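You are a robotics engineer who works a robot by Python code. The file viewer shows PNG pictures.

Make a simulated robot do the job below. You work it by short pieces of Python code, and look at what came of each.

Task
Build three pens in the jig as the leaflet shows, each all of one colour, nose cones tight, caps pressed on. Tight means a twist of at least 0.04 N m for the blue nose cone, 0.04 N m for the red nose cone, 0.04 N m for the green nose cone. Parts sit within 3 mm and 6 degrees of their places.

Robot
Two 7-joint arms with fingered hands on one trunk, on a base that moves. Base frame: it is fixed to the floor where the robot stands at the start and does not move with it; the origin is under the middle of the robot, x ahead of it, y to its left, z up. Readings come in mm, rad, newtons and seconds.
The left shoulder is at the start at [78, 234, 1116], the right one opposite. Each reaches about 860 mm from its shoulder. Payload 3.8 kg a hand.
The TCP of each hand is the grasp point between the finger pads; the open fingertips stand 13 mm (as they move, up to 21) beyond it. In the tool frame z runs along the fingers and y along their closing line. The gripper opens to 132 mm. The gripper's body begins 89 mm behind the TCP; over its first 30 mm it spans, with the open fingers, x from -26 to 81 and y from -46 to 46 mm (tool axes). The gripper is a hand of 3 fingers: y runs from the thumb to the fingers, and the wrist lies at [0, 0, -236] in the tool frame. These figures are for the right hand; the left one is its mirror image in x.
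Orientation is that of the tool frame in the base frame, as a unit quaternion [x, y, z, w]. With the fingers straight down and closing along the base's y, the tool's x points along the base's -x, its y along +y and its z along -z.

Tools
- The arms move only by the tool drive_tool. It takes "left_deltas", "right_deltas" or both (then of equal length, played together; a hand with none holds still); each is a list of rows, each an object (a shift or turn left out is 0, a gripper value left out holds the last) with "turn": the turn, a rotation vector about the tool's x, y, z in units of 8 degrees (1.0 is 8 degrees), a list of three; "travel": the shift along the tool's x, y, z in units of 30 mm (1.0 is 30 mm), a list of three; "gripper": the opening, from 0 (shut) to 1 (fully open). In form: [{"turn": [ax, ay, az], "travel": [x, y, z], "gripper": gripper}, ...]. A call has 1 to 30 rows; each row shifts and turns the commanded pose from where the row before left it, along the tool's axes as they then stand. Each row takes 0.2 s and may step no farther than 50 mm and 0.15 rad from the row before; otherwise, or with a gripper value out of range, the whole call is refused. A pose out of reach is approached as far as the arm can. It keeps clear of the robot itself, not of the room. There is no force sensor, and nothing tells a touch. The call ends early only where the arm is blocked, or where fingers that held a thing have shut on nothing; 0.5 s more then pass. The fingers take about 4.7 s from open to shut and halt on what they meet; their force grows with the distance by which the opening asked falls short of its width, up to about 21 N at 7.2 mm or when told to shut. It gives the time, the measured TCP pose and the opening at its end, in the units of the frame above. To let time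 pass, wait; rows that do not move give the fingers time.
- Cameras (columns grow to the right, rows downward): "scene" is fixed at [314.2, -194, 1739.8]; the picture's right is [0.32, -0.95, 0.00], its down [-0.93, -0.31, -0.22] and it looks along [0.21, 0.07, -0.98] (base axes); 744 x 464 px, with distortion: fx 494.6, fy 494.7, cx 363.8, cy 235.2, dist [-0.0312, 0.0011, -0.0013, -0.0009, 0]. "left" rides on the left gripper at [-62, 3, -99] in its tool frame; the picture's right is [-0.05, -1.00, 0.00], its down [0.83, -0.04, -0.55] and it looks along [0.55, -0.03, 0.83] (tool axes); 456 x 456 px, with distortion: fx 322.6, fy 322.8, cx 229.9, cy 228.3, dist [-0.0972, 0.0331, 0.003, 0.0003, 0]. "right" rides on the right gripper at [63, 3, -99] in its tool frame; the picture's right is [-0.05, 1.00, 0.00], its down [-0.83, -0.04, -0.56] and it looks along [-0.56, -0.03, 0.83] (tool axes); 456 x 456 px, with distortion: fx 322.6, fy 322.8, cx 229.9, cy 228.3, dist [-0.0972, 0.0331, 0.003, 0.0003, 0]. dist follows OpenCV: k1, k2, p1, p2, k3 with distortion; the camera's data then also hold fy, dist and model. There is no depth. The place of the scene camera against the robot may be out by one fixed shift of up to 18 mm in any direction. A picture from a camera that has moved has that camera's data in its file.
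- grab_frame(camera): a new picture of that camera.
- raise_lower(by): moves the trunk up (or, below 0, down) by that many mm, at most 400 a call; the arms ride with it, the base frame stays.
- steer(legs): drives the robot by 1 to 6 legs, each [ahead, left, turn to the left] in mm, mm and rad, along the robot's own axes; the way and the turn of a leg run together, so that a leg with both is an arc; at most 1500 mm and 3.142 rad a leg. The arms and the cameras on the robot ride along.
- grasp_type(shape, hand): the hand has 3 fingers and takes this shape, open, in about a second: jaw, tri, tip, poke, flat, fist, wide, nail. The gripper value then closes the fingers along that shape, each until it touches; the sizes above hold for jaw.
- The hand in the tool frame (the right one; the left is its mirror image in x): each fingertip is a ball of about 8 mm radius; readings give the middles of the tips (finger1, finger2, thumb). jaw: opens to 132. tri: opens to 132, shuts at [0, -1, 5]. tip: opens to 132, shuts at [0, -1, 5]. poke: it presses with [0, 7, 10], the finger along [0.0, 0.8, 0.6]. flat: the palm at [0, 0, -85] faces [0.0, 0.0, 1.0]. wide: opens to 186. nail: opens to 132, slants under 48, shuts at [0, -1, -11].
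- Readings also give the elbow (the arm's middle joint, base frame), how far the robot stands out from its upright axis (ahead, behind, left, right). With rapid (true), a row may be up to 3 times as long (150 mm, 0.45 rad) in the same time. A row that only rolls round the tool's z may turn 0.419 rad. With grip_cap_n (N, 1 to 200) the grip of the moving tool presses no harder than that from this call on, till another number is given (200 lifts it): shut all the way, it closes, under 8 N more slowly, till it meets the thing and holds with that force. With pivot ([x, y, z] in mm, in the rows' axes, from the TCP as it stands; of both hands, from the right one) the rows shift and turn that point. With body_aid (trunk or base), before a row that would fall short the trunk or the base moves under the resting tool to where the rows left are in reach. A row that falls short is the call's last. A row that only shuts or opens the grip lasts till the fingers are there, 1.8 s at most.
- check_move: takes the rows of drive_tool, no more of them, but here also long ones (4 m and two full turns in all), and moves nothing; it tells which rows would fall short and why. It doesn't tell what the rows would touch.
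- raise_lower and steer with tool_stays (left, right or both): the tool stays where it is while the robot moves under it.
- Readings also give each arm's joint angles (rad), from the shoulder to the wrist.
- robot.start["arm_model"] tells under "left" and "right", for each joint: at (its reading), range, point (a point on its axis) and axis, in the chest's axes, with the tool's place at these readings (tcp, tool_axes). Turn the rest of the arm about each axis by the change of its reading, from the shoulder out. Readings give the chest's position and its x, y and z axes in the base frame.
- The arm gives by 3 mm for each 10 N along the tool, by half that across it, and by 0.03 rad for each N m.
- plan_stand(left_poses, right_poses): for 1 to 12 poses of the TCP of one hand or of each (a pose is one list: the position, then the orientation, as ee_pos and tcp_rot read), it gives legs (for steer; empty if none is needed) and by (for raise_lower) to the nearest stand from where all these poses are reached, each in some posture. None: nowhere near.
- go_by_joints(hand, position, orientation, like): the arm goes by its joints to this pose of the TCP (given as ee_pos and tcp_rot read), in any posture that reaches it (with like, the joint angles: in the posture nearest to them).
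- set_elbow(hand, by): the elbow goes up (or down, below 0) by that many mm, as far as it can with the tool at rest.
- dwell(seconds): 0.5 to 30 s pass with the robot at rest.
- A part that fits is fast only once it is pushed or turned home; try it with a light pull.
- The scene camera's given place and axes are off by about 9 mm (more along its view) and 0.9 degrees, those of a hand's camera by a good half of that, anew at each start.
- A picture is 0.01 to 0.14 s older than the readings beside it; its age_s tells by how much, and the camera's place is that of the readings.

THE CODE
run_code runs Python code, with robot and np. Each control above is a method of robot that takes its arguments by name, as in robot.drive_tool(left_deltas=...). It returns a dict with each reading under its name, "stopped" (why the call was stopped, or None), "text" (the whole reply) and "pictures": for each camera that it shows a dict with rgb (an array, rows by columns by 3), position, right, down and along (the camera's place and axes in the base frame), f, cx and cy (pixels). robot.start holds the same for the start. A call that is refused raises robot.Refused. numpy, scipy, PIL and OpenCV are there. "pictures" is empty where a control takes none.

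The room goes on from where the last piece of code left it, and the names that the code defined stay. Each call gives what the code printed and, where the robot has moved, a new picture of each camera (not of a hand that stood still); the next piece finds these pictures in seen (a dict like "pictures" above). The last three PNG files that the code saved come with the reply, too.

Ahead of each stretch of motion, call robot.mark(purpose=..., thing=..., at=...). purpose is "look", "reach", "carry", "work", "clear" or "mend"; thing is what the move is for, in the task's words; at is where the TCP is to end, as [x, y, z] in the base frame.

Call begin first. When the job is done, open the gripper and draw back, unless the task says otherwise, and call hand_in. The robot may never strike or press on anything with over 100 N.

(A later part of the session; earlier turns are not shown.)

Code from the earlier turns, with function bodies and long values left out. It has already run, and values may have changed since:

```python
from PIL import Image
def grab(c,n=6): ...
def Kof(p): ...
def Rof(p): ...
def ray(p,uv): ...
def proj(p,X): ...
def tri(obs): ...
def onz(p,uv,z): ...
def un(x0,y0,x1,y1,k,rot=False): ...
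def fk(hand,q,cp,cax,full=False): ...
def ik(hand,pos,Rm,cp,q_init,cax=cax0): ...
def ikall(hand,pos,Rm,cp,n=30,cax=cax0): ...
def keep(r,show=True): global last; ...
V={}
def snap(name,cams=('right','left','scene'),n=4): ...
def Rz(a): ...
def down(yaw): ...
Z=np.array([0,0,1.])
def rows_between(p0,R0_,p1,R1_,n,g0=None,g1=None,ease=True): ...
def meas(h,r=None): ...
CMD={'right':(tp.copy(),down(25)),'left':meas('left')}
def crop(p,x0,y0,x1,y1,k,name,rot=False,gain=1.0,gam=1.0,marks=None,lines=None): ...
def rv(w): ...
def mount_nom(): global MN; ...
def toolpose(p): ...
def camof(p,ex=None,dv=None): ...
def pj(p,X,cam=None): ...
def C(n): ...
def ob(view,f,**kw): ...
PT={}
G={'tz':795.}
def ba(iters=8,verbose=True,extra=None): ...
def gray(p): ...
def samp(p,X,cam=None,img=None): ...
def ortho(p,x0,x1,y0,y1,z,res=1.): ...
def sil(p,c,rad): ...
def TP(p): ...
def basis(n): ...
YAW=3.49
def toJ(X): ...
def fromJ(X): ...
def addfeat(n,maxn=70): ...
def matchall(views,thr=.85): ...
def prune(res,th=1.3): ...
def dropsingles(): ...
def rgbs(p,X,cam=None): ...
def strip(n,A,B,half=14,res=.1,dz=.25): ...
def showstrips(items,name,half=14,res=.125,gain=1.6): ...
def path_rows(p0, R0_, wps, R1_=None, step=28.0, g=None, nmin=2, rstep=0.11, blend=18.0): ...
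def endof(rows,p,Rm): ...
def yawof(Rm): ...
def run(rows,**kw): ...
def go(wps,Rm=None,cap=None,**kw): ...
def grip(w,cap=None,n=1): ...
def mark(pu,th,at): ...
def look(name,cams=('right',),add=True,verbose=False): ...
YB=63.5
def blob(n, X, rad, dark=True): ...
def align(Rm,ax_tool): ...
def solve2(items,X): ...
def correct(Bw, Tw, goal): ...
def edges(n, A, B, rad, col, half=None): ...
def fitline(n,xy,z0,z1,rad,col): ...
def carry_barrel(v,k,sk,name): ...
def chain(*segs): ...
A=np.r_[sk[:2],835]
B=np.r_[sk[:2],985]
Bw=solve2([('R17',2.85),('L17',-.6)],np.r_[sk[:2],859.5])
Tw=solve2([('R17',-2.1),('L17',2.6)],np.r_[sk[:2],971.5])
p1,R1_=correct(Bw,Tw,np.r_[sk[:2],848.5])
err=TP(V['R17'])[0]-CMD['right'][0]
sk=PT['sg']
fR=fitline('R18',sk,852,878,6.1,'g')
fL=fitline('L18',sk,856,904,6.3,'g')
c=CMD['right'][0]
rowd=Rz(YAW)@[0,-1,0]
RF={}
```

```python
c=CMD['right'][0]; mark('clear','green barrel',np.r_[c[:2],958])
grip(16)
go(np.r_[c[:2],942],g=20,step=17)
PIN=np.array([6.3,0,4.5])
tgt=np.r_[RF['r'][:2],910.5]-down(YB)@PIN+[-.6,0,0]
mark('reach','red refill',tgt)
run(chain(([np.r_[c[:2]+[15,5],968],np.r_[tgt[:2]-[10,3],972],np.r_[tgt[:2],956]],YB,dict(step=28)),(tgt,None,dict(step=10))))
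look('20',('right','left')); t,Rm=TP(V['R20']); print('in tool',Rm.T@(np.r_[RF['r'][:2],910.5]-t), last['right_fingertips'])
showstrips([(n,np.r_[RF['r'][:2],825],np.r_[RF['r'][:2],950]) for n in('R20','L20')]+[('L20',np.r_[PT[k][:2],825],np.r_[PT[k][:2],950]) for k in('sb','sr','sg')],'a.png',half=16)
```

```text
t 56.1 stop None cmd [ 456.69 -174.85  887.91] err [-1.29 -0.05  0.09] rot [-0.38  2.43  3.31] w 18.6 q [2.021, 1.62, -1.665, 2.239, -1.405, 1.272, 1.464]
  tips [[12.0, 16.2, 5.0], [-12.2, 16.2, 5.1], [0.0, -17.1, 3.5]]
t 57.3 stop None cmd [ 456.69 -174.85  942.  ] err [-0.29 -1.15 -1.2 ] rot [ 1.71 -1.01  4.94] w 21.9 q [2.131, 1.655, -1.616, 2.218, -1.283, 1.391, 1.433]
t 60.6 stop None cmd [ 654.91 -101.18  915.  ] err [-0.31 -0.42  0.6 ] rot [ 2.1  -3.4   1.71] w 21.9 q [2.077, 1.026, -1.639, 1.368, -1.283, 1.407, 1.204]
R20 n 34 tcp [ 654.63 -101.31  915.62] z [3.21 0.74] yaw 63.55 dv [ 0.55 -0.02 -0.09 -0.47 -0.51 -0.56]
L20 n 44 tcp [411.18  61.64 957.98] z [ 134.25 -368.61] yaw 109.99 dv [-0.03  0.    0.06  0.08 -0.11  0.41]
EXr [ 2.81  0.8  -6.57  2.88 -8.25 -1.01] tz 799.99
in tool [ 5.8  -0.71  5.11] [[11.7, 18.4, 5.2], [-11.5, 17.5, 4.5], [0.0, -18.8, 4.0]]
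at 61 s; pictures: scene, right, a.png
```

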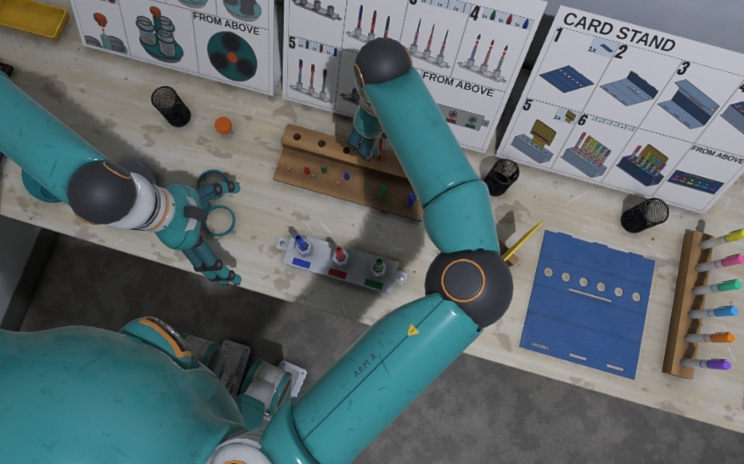

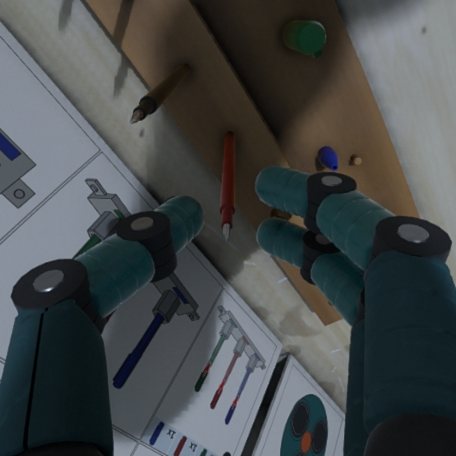

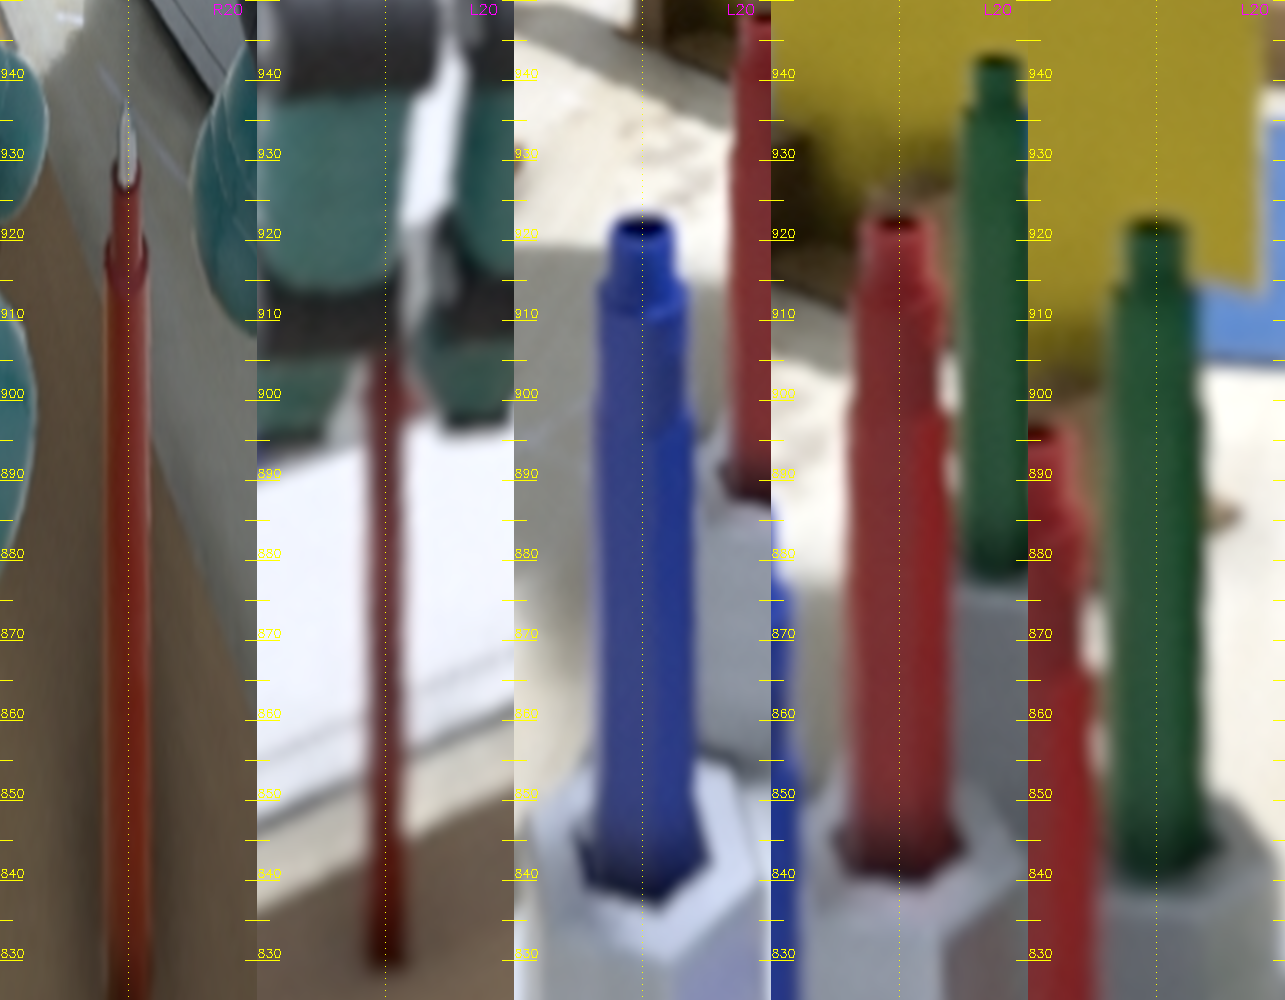

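```python
grip(0,cap=6,n=2)
look('21',('right','left'),add=False); t,Rm=TP(V['R21'])
p=V['R21']; L=[sil(p,t+Rm@np.array(f),r_) for f,r_ in zip(p['r']['right_fingertips'],(7,7,8))]
crop(p,160,120,320,280,7,'a.png',gain=2,gam=.8,lines=L)
showstrips([(n,np.r_[RF['r'][:2],825],np.r_[RF['r'][:2],950]) for n in('R21','L21')],'b.png',half=16)
```

```text
t 62.3 stop None cmd [ 654.91 -101.18  915.  ] err [-0.31 -0.52  0.7 ] rot [ 1.05 -1.7   1.71] w 1.2 q [2.077, 1.026, -1.639, 1.368, -1.283, 1.407, 1.204]
  tips [[12.2, 8.3, 5.3], [-12.2, 3.9, 4.8], [-0.4, -7.3, 3.3]]
R21 n 29 tcp [ 654.62 -101.46  915.7 ] z [2.19 0.81] yaw 63.53 dv [ 0.56 -0.03 -0.08 -0.03 -0.38 -0.63]
L21 n 44 tcp [411.19  61.62 957.91] z [ 134.13 -368.57] yaw 110.0 dv [-0.02 -0.01  0.05  0.14 -0.05  0.44]
EXr [ 2.8   0.81 -6.5   2.9  -8.34 -0.9 ] tz 799.95
at 62 s; pictures: scene, right, a.png, b.png
```

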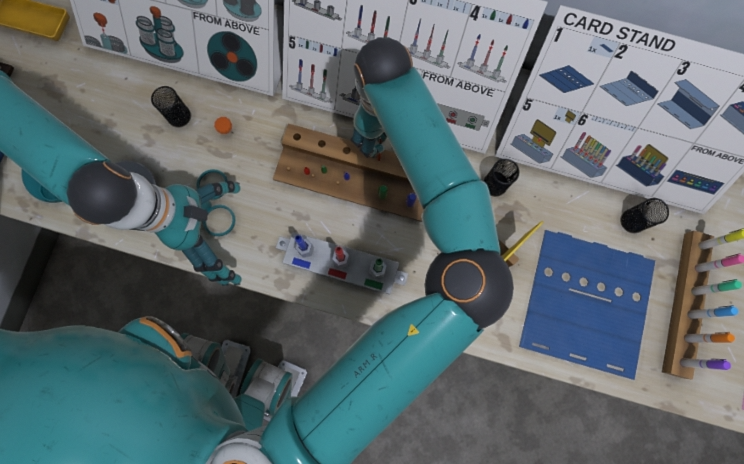

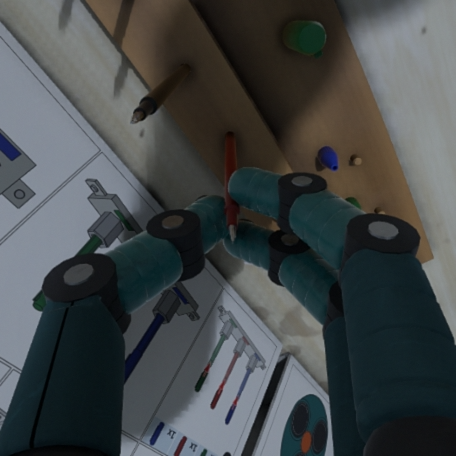

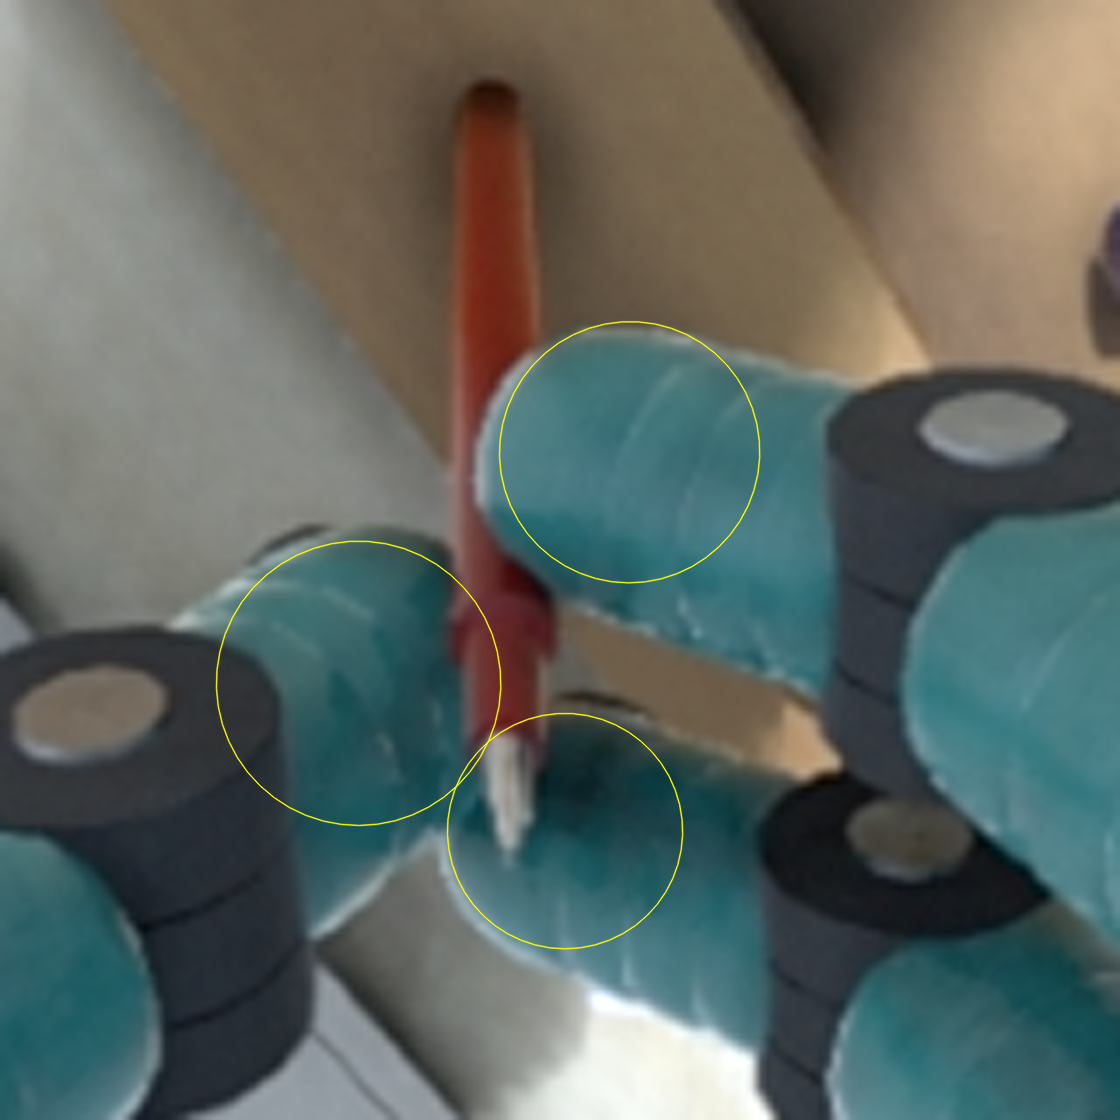

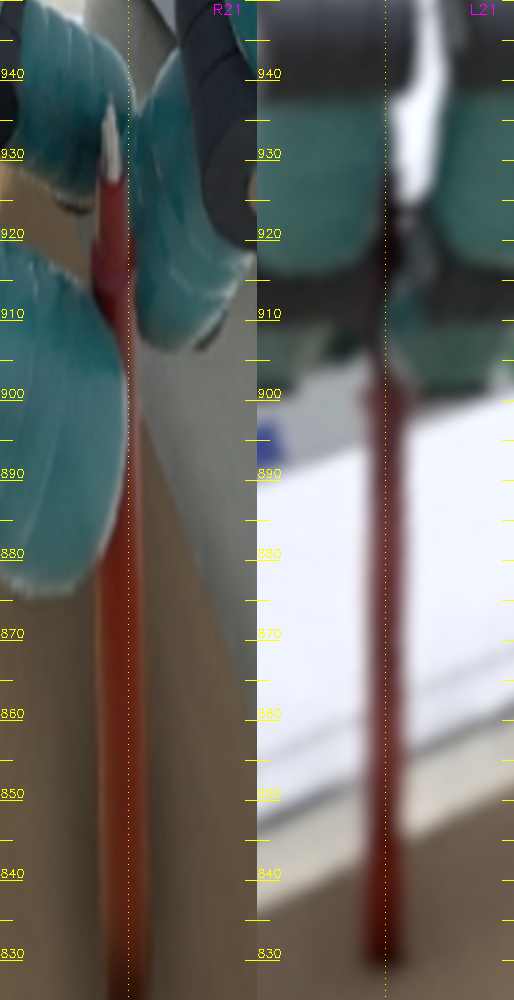

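```python
mark('carry','red refill',np.r_[PT['sr'][:2],940])
go(CMD['right'][0]+[0,0,14],step=5)
look('22',add=False)
im=[crop(V[n],180,110,300,280,5,None,gain=2,gam=.8) for n in('R21','R22')]
Image.fromarray(np.hstack(im)).save('a.png'); print(last['right_fingertips'])
```

```text
t 63.2 stop None cmd [ 654.91 -101.18  929.  ] err [ 1.29 -2.32 -1.2 ] rot [ 2.11 -3.4   0.01] w 0.0 q [2.094, 1.028, -1.63, 1.36, -1.272, 1.433, 1.199]
R22 n 32 tcp [ 655.52 -101.3   928.34] z [2.15 2.65] yaw 63.58 dv [-0.65  0.6   0.04  0.49  0.25  1.36]
EXr [ 2.82  0.8  -6.48  2.87 -8.36 -0.92] tz 799.86
[[12.2, 8.3, 5.3], [-11.8, 2.7, 4.4], [-0.4, -7.3, 3.3]]
at 63 s; pictures: scene, right, a.png
```

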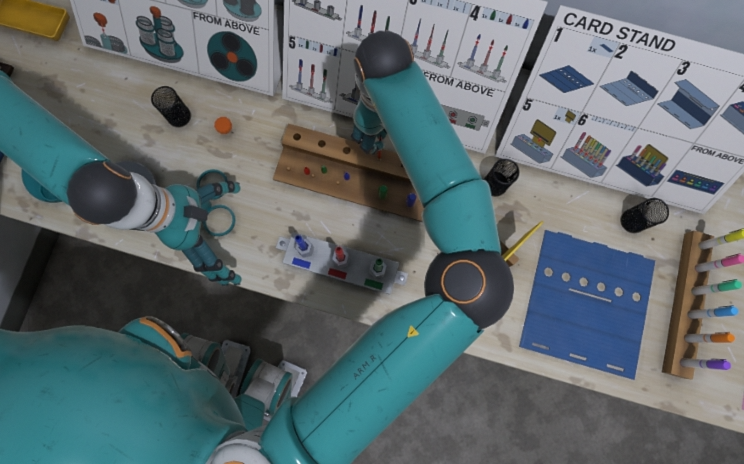

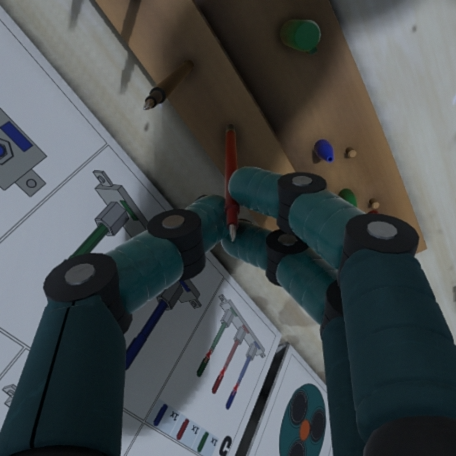

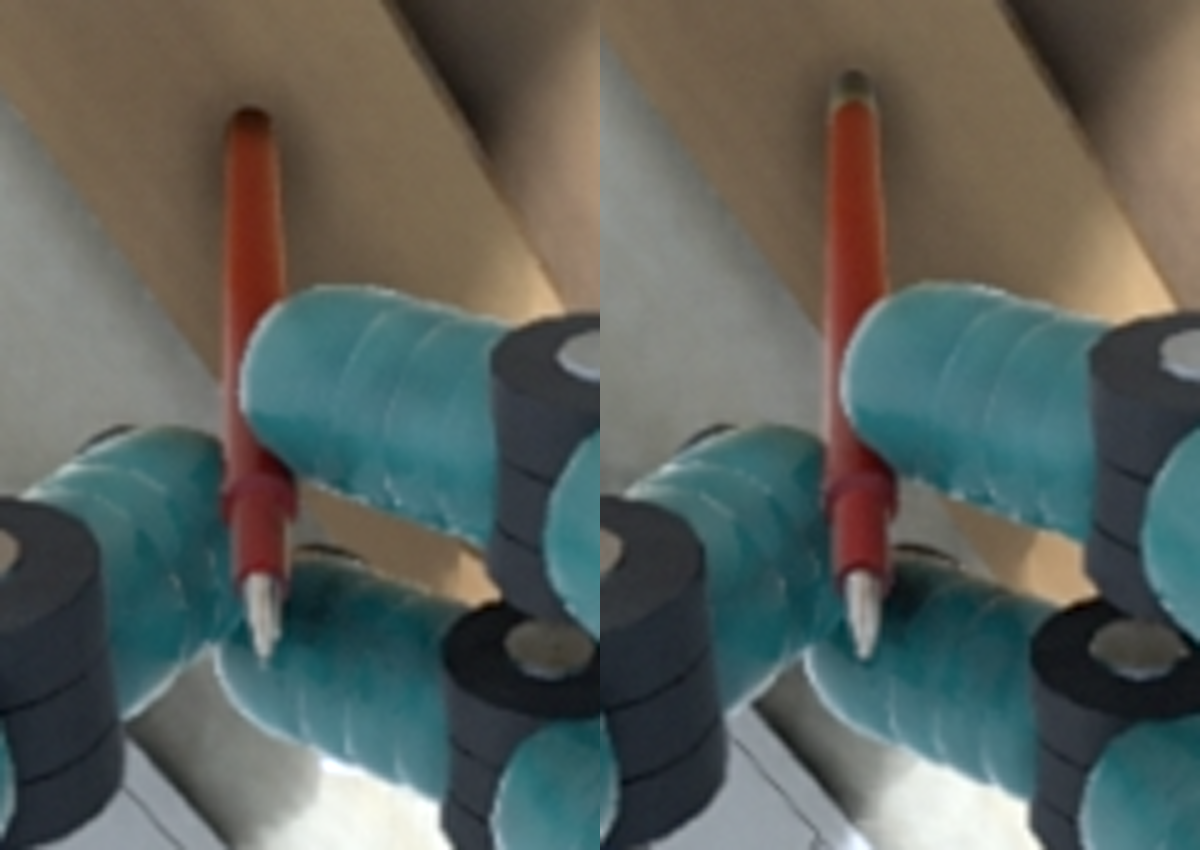

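```python
YJ=42.
def carry_refill(sk,bot=np.array([5.8,-.5,107.5]),first=18):
    c=CMD['right'][0]; tgt=np.r_[PT[sk][:2],921.7+13]-down(YJ)@bot
    rows=chain((c+[0,0,first],None,dict(step=7)),([np.r_[c[:2],1000],np.r_[tgt[:2]+[50,0],1052],tgt],YJ,dict(step=18,blend=45)))
    run(rows)
carry_refill('sr')
look('23',('right','left')); sk=PT['sr']; A=np.r_[sk[:2],905];B=np.r_[sk[:2],1070]
showstrips([('R23',A,B),('L23',A,B)],'a.png',half=20,res=.14)
```

```text
t 67.3 stop None cmd [ 453.14 -100.35 1042.2 ] err [-0.24 -0.45  0.2 ] rot [ 0.   -0.   -7.31] w 0.0 q [2.433, 1.442, -1.581, 2.129, -1.063, 1.562, 2.009]
R23 n 62 tcp [ 452.3  -100.98 1041.68] z [ 0.48 -0.82] yaw 41.75 dv [-0.27 -0.3  -0.34 -0.05 -0.19  0.96]
L23 n 55 tcp [411.05  61.71 958.13] z [ 134.08 -368.48] yaw 110.0 dv [-0.05 -0.03  0.07  0.25  0.04  0.45]
EXr [ 2.86  0.74 -6.3   2.88 -8.35 -0.95] tz 799.67
at 67 s; pictures: scene, right, a.png
```

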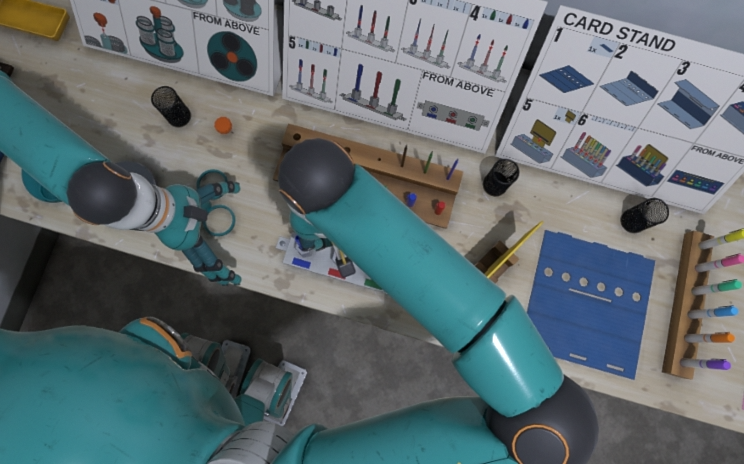

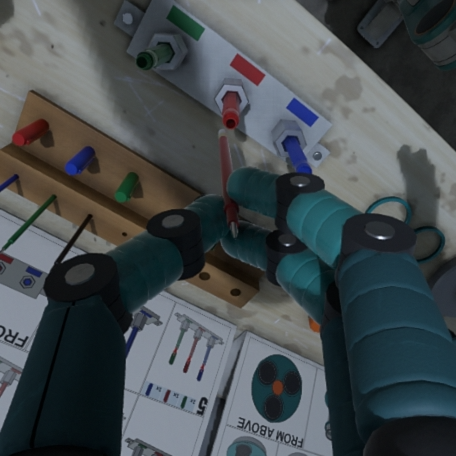

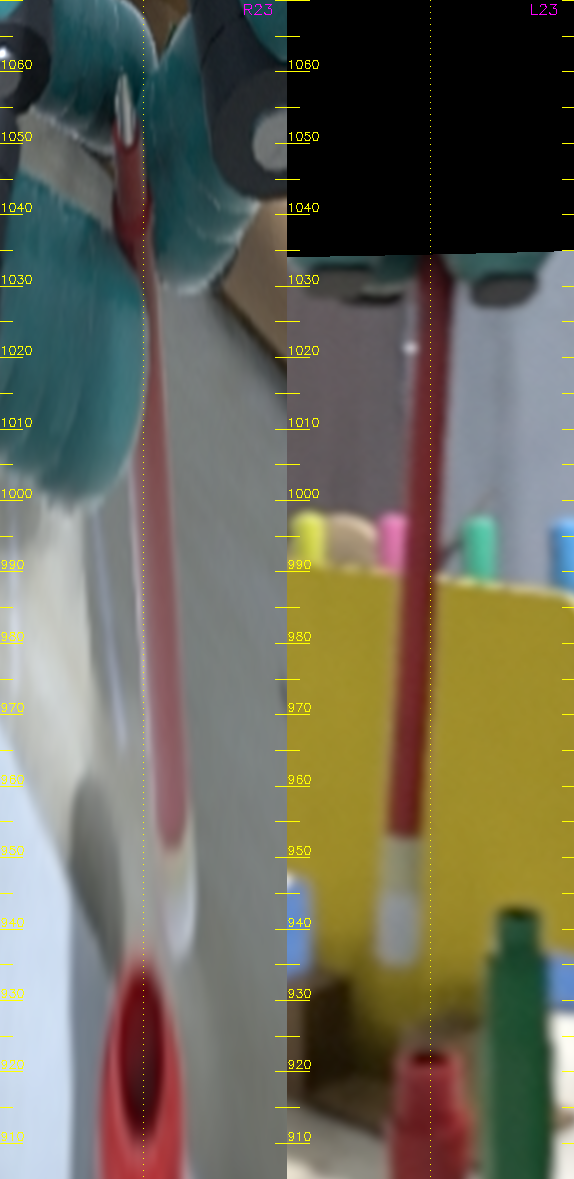

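```python
def rod(v,sk,col,zb,verbose=True):
    s_=PT[sk]; R_,L_='R'+v,'L'+v
    fR=fitline(R_,s_,zb+24,zb+58,2.5,col); fL=fitline(L_,s_,zb+22,zb+88,2.5,col)
    # the top of the rod, seen closely by the right camera, steadies the slope
    e=edges(R_,np.r_[s_[:2],zb+101],np.r_[s_[:2],zb+107],2.5,col); zt,st=np.median(e[:,0]),np.median(e[:,1]); zm=zb+41
    fR2=lambda z:fR(zm)+(st-fR(zm))*(z-zm)/(zt-zm)
    # intersect the two viewing planes
    Ns=[];ds=[]
    for n,f in((R_,fR2),(L_,fL)):
        o=camof(V[n])[0]; u=np.cross(s_-o,Z); u/=np.linalg.norm(u); a_,b_=[np.r_[s_[:2],z]+u*f(z) for z in(zb,zb+100)]
        N=np.cross(a_-o,b_-o); N/=np.linalg.norm(N); Ns.append(N); ds.append(N@o)
    at=lambda z:np.linalg.solve(np.array(Ns+[Z]),ds+[z])
    zt_=G['tz']+121.7; uv,M,rad=blob(R_,np.r_[s_[:2],zt_],3.4)
    print('  slopeR %.4f'%(fR2(1)-fR2(0)),'foot',at(zb)-s_,'top',at(zb+100)-s_,'mouth',M-s_,round(rad,2))
    return at(zb),at(zb+100),M
Bw,Tw,M=rod('23','sr','r',935)
p1,R1_=correct(Bw,Tw,np.r_[M[:2],926]); print(p1-CMD['right'][0])
assert np.linalg.norm(M[:2]-PT['sr'][:2])<1
go(p1,R1_,nmin=4)
look('24',('right','left'),add=False); Bw,Tw,M=rod('24','sr','r',926)
showstrips([('R24',A,B),('L24',A,B)],'a.png',half=20,res=.14)
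```

```text
R23 off 3.00 slope -0.0510 width 3.70 mad 0.03
  L23 off -1.31 slope 0.0639 width 4.78 mad 0.05
  slopeR -0.0711 foot [ 5.76 -2.51 90.94] top [ -1.64   0.03 190.94] mouth [ 0.25  0.45 77.31] 3.33
[ 2.41  0.24 -9.02]
t 68.3 stop None cmd [ 455.56 -100.11 1033.18] err [ 0.14  0.41 -0.28] rot [-1.53 -2.43 -4.7 ] w 0.0 q [2.393, 1.426, -1.59, 2.077, -1.026, 1.562, 1.96]
R24 n 56 tcp [ 455.6  -100.15 1033.04] z [-70.93  23.17] yaw 41.86 dv [ 0.39  0.06 -0.54  0.52 -1.02  0.45]
L24 n 50 tcp [411.25  61.6  957.87] z [ 134.13 -368.47] yaw 110.01 dv [-0.07 -0.05  0.07  0.13 -0.18  0.1 ]
EXr [ 2.84  0.77 -6.59  2.83 -8.33 -1.05] tz 799.98
  R24 off 0.10 slope 0.0326 width 5.43 mad 0.18
  L24 off -1.52 slope 0.0004 width 4.81 mad 0.05
  slopeR 0.0298 foot [ 0.95  2.22 81.63] top [  1.83  -0.89 181.63] mouth [-0.86 -0.28 77.31] 2.24
at 68 s; pictures: scene, right, a.png
```

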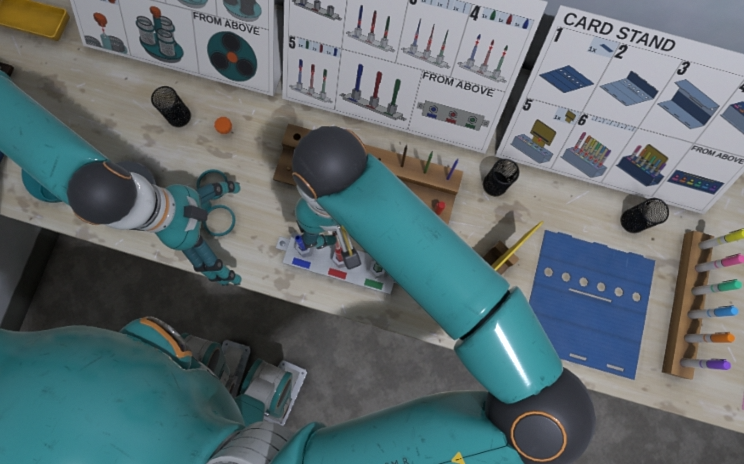

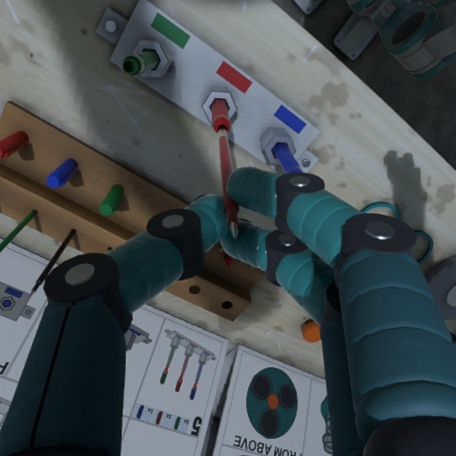

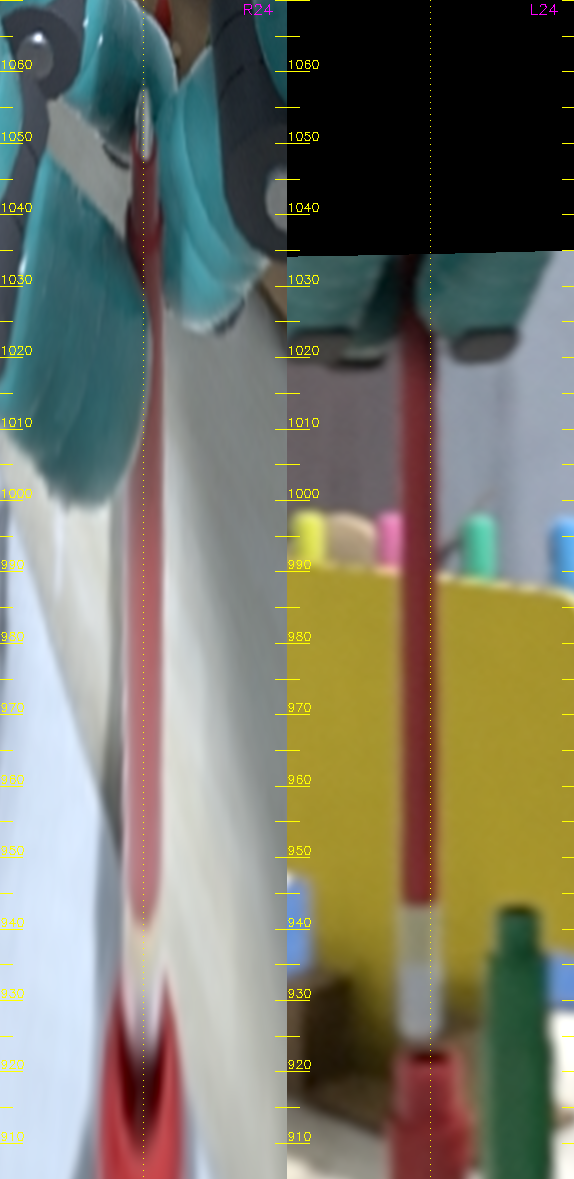

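```python
c=CMD['right'][0]
run(chain((c+[-1.05,-.7,0],None,dict(nmin=2)),(c+[-1.05,-.7,-8],None,dict(step=2))))
look('25',('right','left'),add=False)
showstrips([('R25',A,B),('L25',A,B)],'a.png',half=20,res=.14)
```

```text
t 70.0 stop None cmd [ 454.51 -100.81 1025.18] err [-0.71 -1.09 -0.08] rot [-5.15 -3.85 -2.  ] w 0.0 q [2.377, 1.429, -1.593, 2.094, -1.04, 1.545, 1.967]
R25 n 52 tcp [ 453.87 -100.99 1024.65] z [-69.67  22.74] yaw 41.87 dv [ 0.36  0.57  0.03  0.81 -0.69  1.09]
L25 n 50 tcp [411.21  61.64 957.9 ] z [ 134.12 -368.61] yaw 110.0 dv [ 0.01 -0.01  0.04  0.17 -0.03  0.43]
EXr [ 2.81  0.83 -6.92  2.75 -8.19 -1.23] tz 800.32
at 70 s; pictures: scene, right, a.png
```

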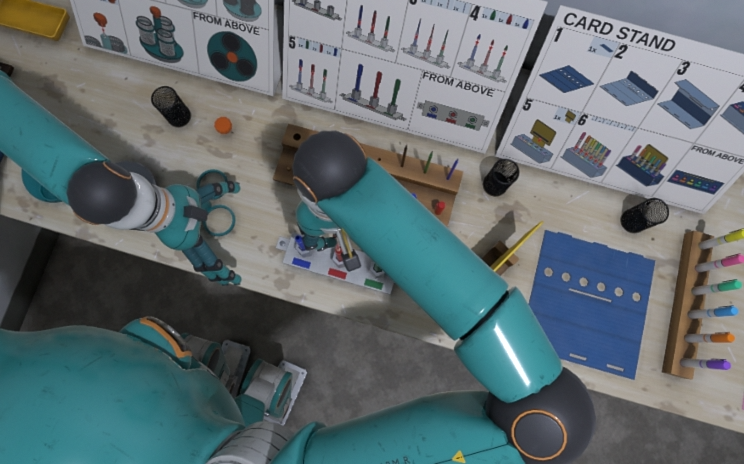

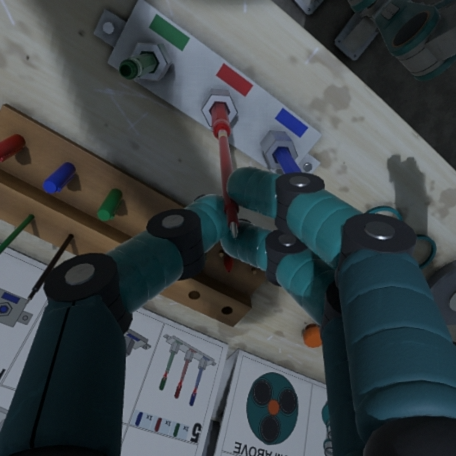

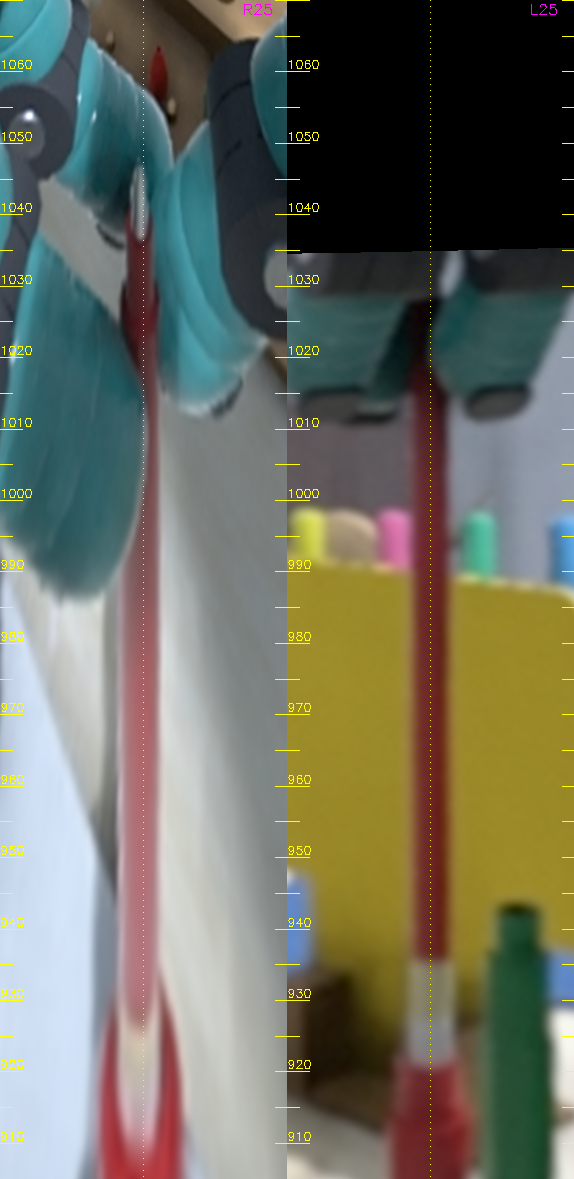

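```python
c=CMD['right'][0]
go([c+[.4,0,-6],np.r_[c[:2]+[.5,0],936.5]],step=8)
snap('26',('right','left'))
A=np.r_[sk[:2],880];B=np.r_[sk[:2],980]
showstrips([('R26',A,B),('L26',A,B)],'a.png',half=20,res=.14)
```

```text
t 72.7 stop None cmd [ 455.01 -100.81  936.5 ] err [1.79 0.51 0.5 ] rot [-5.15 -3.85 -2.  ] w 0.0 q [2.234, 1.407, -1.688, 2.187, -1.218, 1.354, 2.009]
at 73 s; pictures: scene, right, a.png
```

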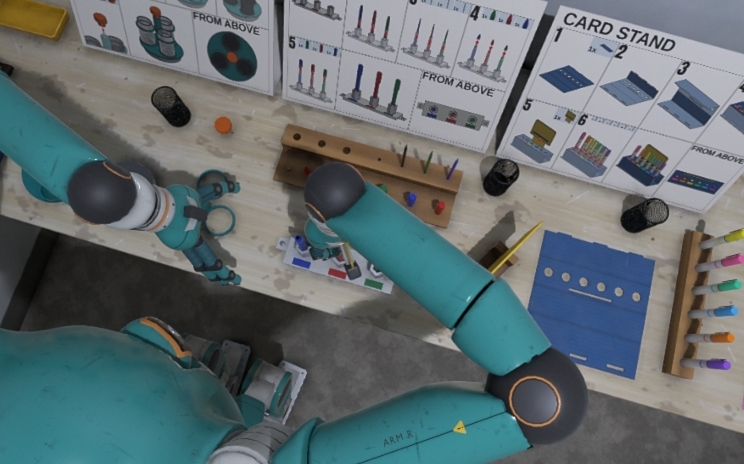

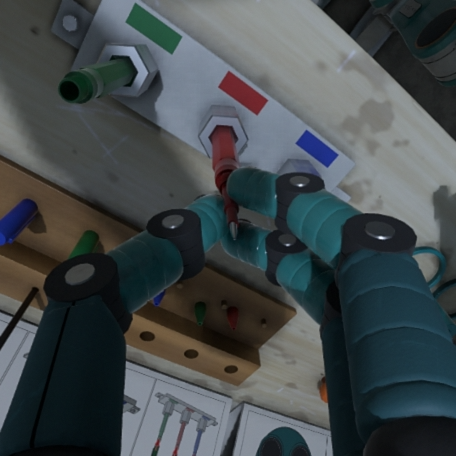

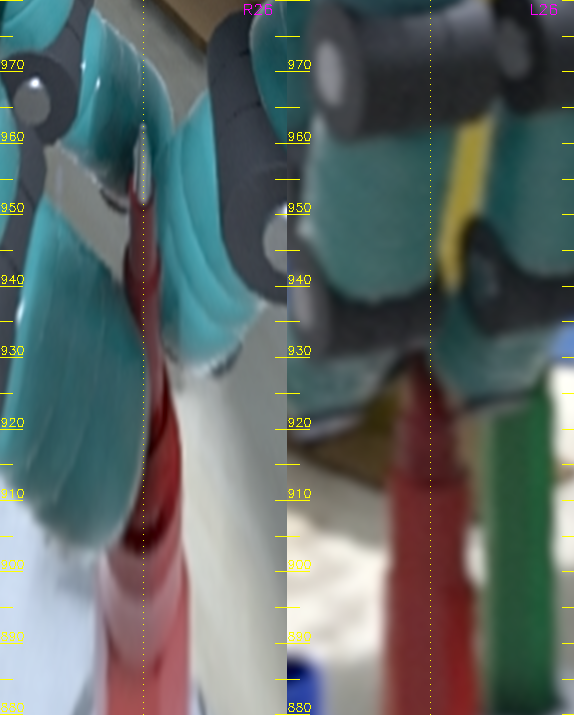

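```python
c=CMD['right'][0]; mark('clear','red refill',np.r_[c[:2],972])
grip(18)
snap('27',('right','left'))
showstrips([('R27',A,B),('L27',A,B)],'a.png',half=20,res=.14)
```

```text
t 74.1 stop None cmd [ 455.01 -100.81  936.5 ] err [1.79 0.41 0.9 ] rot [-0.81 -4.3  -4.75] w 17.2 q [2.236, 1.408, -1.686, 2.187, -1.218, 1.356, 2.007]
  tips [[12.1, 16.9, 5.1], [-12.0, 16.5, 4.7], [0.8, -17.6, 4.1]]
at 74 s; pictures: scene, right, a.png
```

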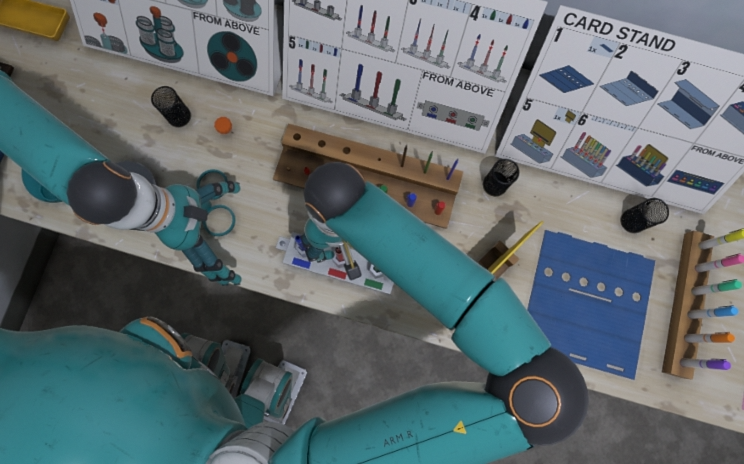

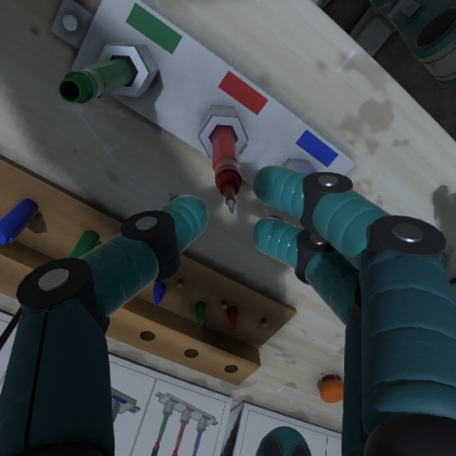

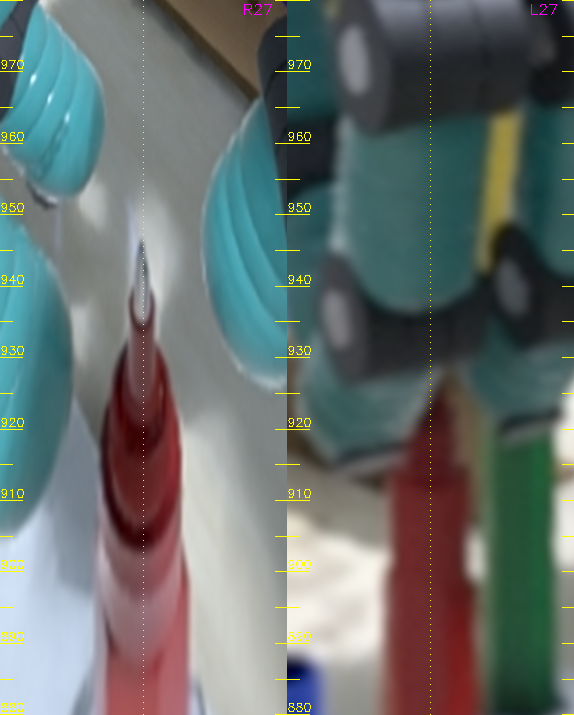

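```python
PIN=np.array([5.9,.8,4.5])
def to_refill(col,name,v):
    c=CMD['right'][0]; tgt=np.r_[RF[col][:2],910.5]-down(YB)@PIN+[-.2,.2,0]
    go(np.r_[c[:2],964],g=20,step=14)
    mark('reach',name,tgt)
    run(chain(([np.r_[c[:2]+[12,0],974],np.r_[tgt[:2]-[12,0],974],np.r_[tgt[:2],956]],YB,dict(step=28)),(tgt,None,dict(step=10))))
    look(v,('right','left')); t,Rm=TP(V['R'+v]); e=Rm.T@(np.r_[RF[col][:2],910.5]-t); print('in tool',e)
    return e
e=to_refill('g','green refill','28')
showstrips([(n,np.r_[RF['g'][:2],830],np.r_[RF['g'][:2],955]) for n in('R28','L28')]+[('L28',np.r_[PT[k][:2],830],np.r_[PT[k][:2],955]) for k in('sr',)],'a.png',half=16)
```

```text
t 74.9 stop None cmd [ 455.01 -100.81  964.  ] err [ 0.09  0.81 -0.3 ] rot [-0.1  -6.16 -4.8 ] w 19.7 q [2.276, 1.419, -1.649, 2.164, -1.161, 1.415, 1.993]
t 78.2 stop None cmd [ 661.12 -191.55  915.  ] err [ 1.08 -0.15  0.9 ] rot [-0.   -0.    1.71] w 19.7 q [2.049, 1.166, -1.663, 1.314, -1.272, 1.415, 1.002]
R28 n 33 tcp [ 661.75 -191.27  915.52] z [-0.34 -0.16] yaw 63.63 dv [-0.41  0.14 -0.17 -0.02  0.46  0.25]
L28 n 58 tcp [411.3   61.62 957.94] z [ 134.05 -368.64] yaw 109.99 dv [ 0.1  -0.03  0.04  0.19  0.05  0.36]
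EXr [ 2.8   0.83 -6.99  2.78 -8.16 -1.37] tz 800.38
in tool [6.51 0.98 5.03]
at 78 s; pictures: scene, right, a.png
```

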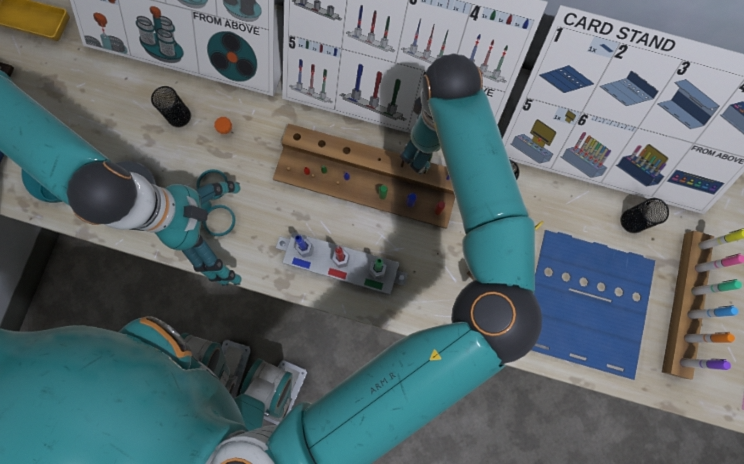

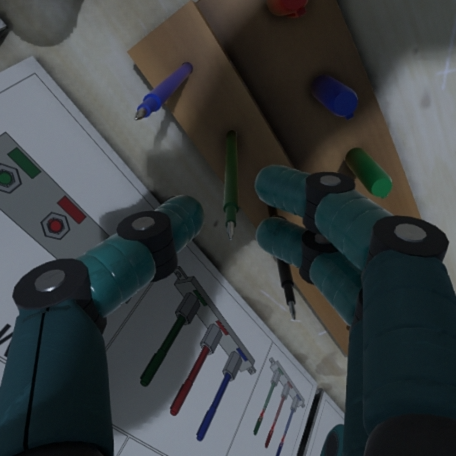

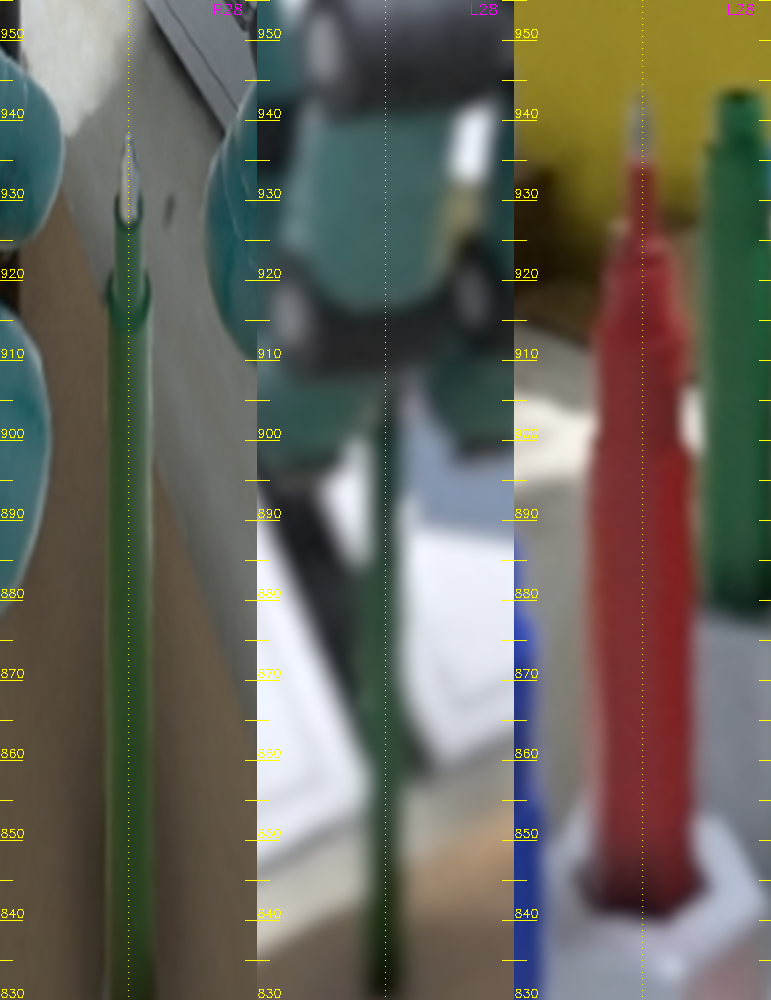

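```python
grip(0,cap=6,n=2)
f=last['right_fingertips']; assert f[0][1]-f[1][1]>2.5, f
snap('29',('right',))
mark('carry','green refill',np.r_[PT['sg'][:2],937])
go(CMD['right'][0]+[0,0,16],step=5)
snap('30',('right',))
im=[crop(V[n],180,110,300,280,4,None,gain=2,gam=.8) for n in('R28','R29','R30')]
Image.fromarray(np.hstack(im)).save('a.png'); print(last['right_fingertips'])
```

```text
t 79.6 stop None cmd [ 661.12 -191.55  915.  ] err [ 0.98 -0.35  1.1 ] rot [-0.   -0.    1.71] w 0.0 q [2.049, 1.166, -1.663, 1.314, -1.272, 1.417, 1.002]
  tips [[12.5, 7.5, 6.6], [-12.1, 4.0, 4.9], [0.2, -8.3, 3.2]]
t 80.9 stop None cmd [ 661.12 -191.55  931.  ] err [ 0.48 -0.95  0.7 ] rot [-0.   -0.    1.71] w 0.0 q [2.072, 1.173, -1.653, 1.309, -1.264, 1.45, 0.998]
[[12.4, 7.5, 4.8], [-12.6, 3.3, 2.5], [0.2, -8.3, 3.2]]
at 81 s; pictures: scene, right, a.png
```

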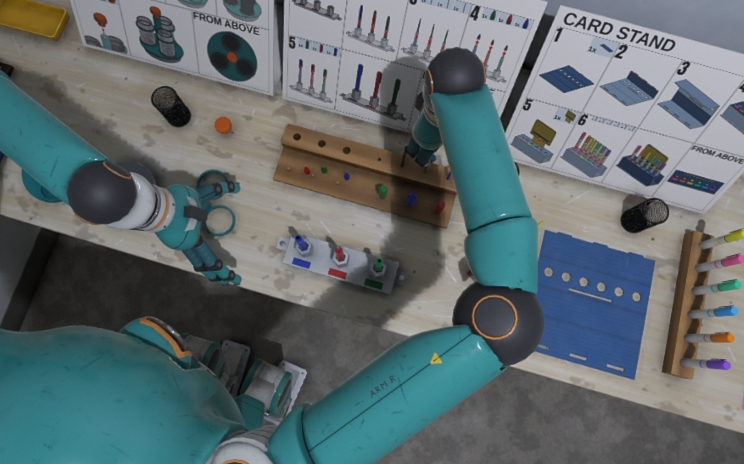

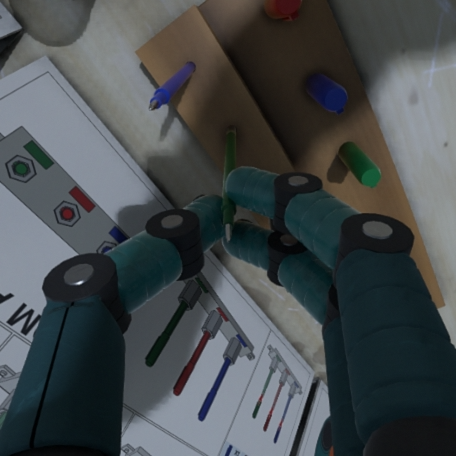

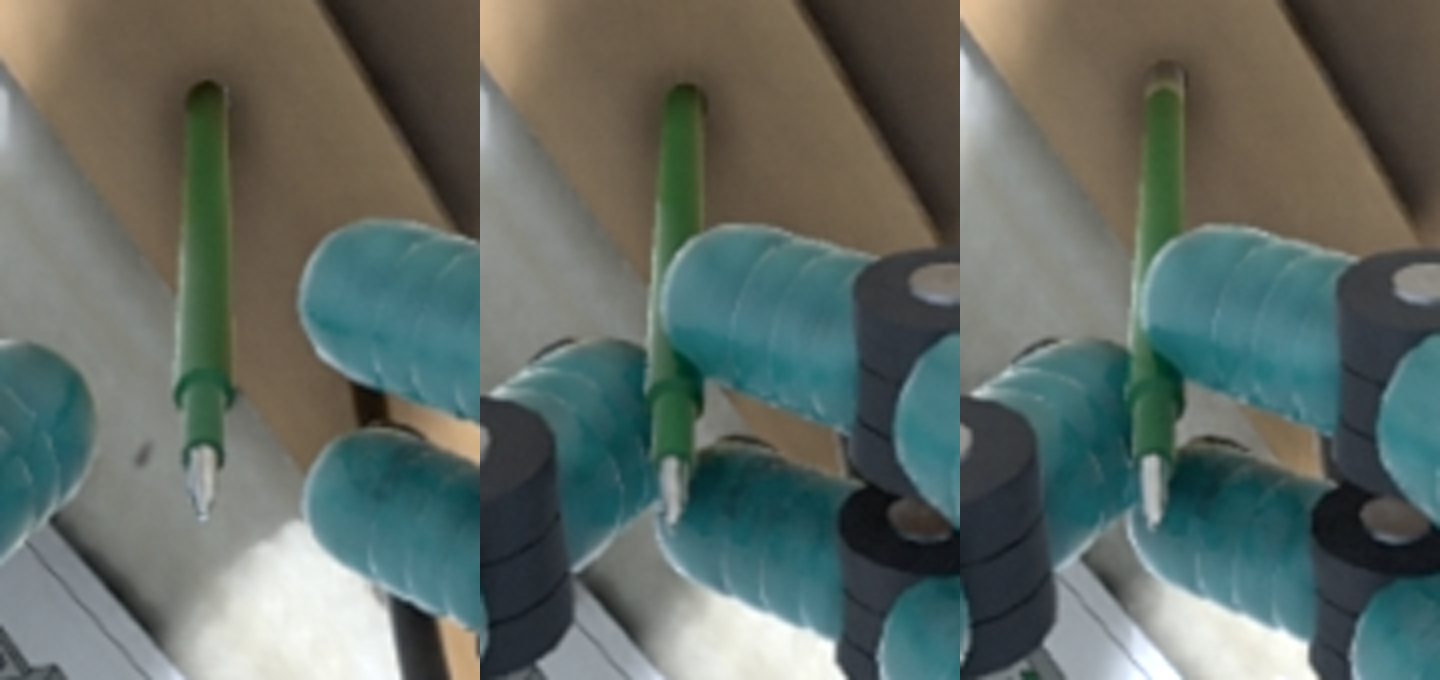

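```python
carry_refill('sg',first=16)
look('31',('right','left')); sk=PT['sg']; A=np.r_[sk[:2],905];B=np.r_[sk[:2],1070]
showstrips([('R31',A,B),('L31',A,B)],'a.png',half=20,res=.14)
Bw,Tw,M=rod('31','sg','g',935)
```

```text
t 84.8 stop None cmd [ 457.33 -169.88 1042.2 ] err [0.67 1.38 0.8 ] rot [-0.43 -4.45 -4.72] w 0.0 q [2.381, 1.625, -1.562, 2.11, -1.105, 1.639, 1.822]
R31 n 85 tcp [ 457.63 -169.82 1042.98] z [ 4.87 -0.33] yaw 41.72 dv [-0.62 -0.54  0.31 -0.21 -0.16 -0.94]
L31 n 53 tcp [411.17  61.65 957.9 ] z [ 134.11 -368.67] yaw 110.0 dv [-0.03 -0.05  0.05  0.2  -0.06  0.48]
EXr [ 2.79  0.83 -6.89  2.81 -8.23 -1.35] tz 800.32
  R31 off 3.27 slope -0.0517 width 3.66 mad 0.05
  L31 off -2.78 slope 0.0578 width 4.85 mad 0.06
  slopeR -0.0938 foot [ 6.82 -2.79 90.28] top [ -0.5    2.77 190.28] mouth [ 0.26  0.42 77.3 ] 3.47
at 85 s; pictures: scene, right, a.png
```

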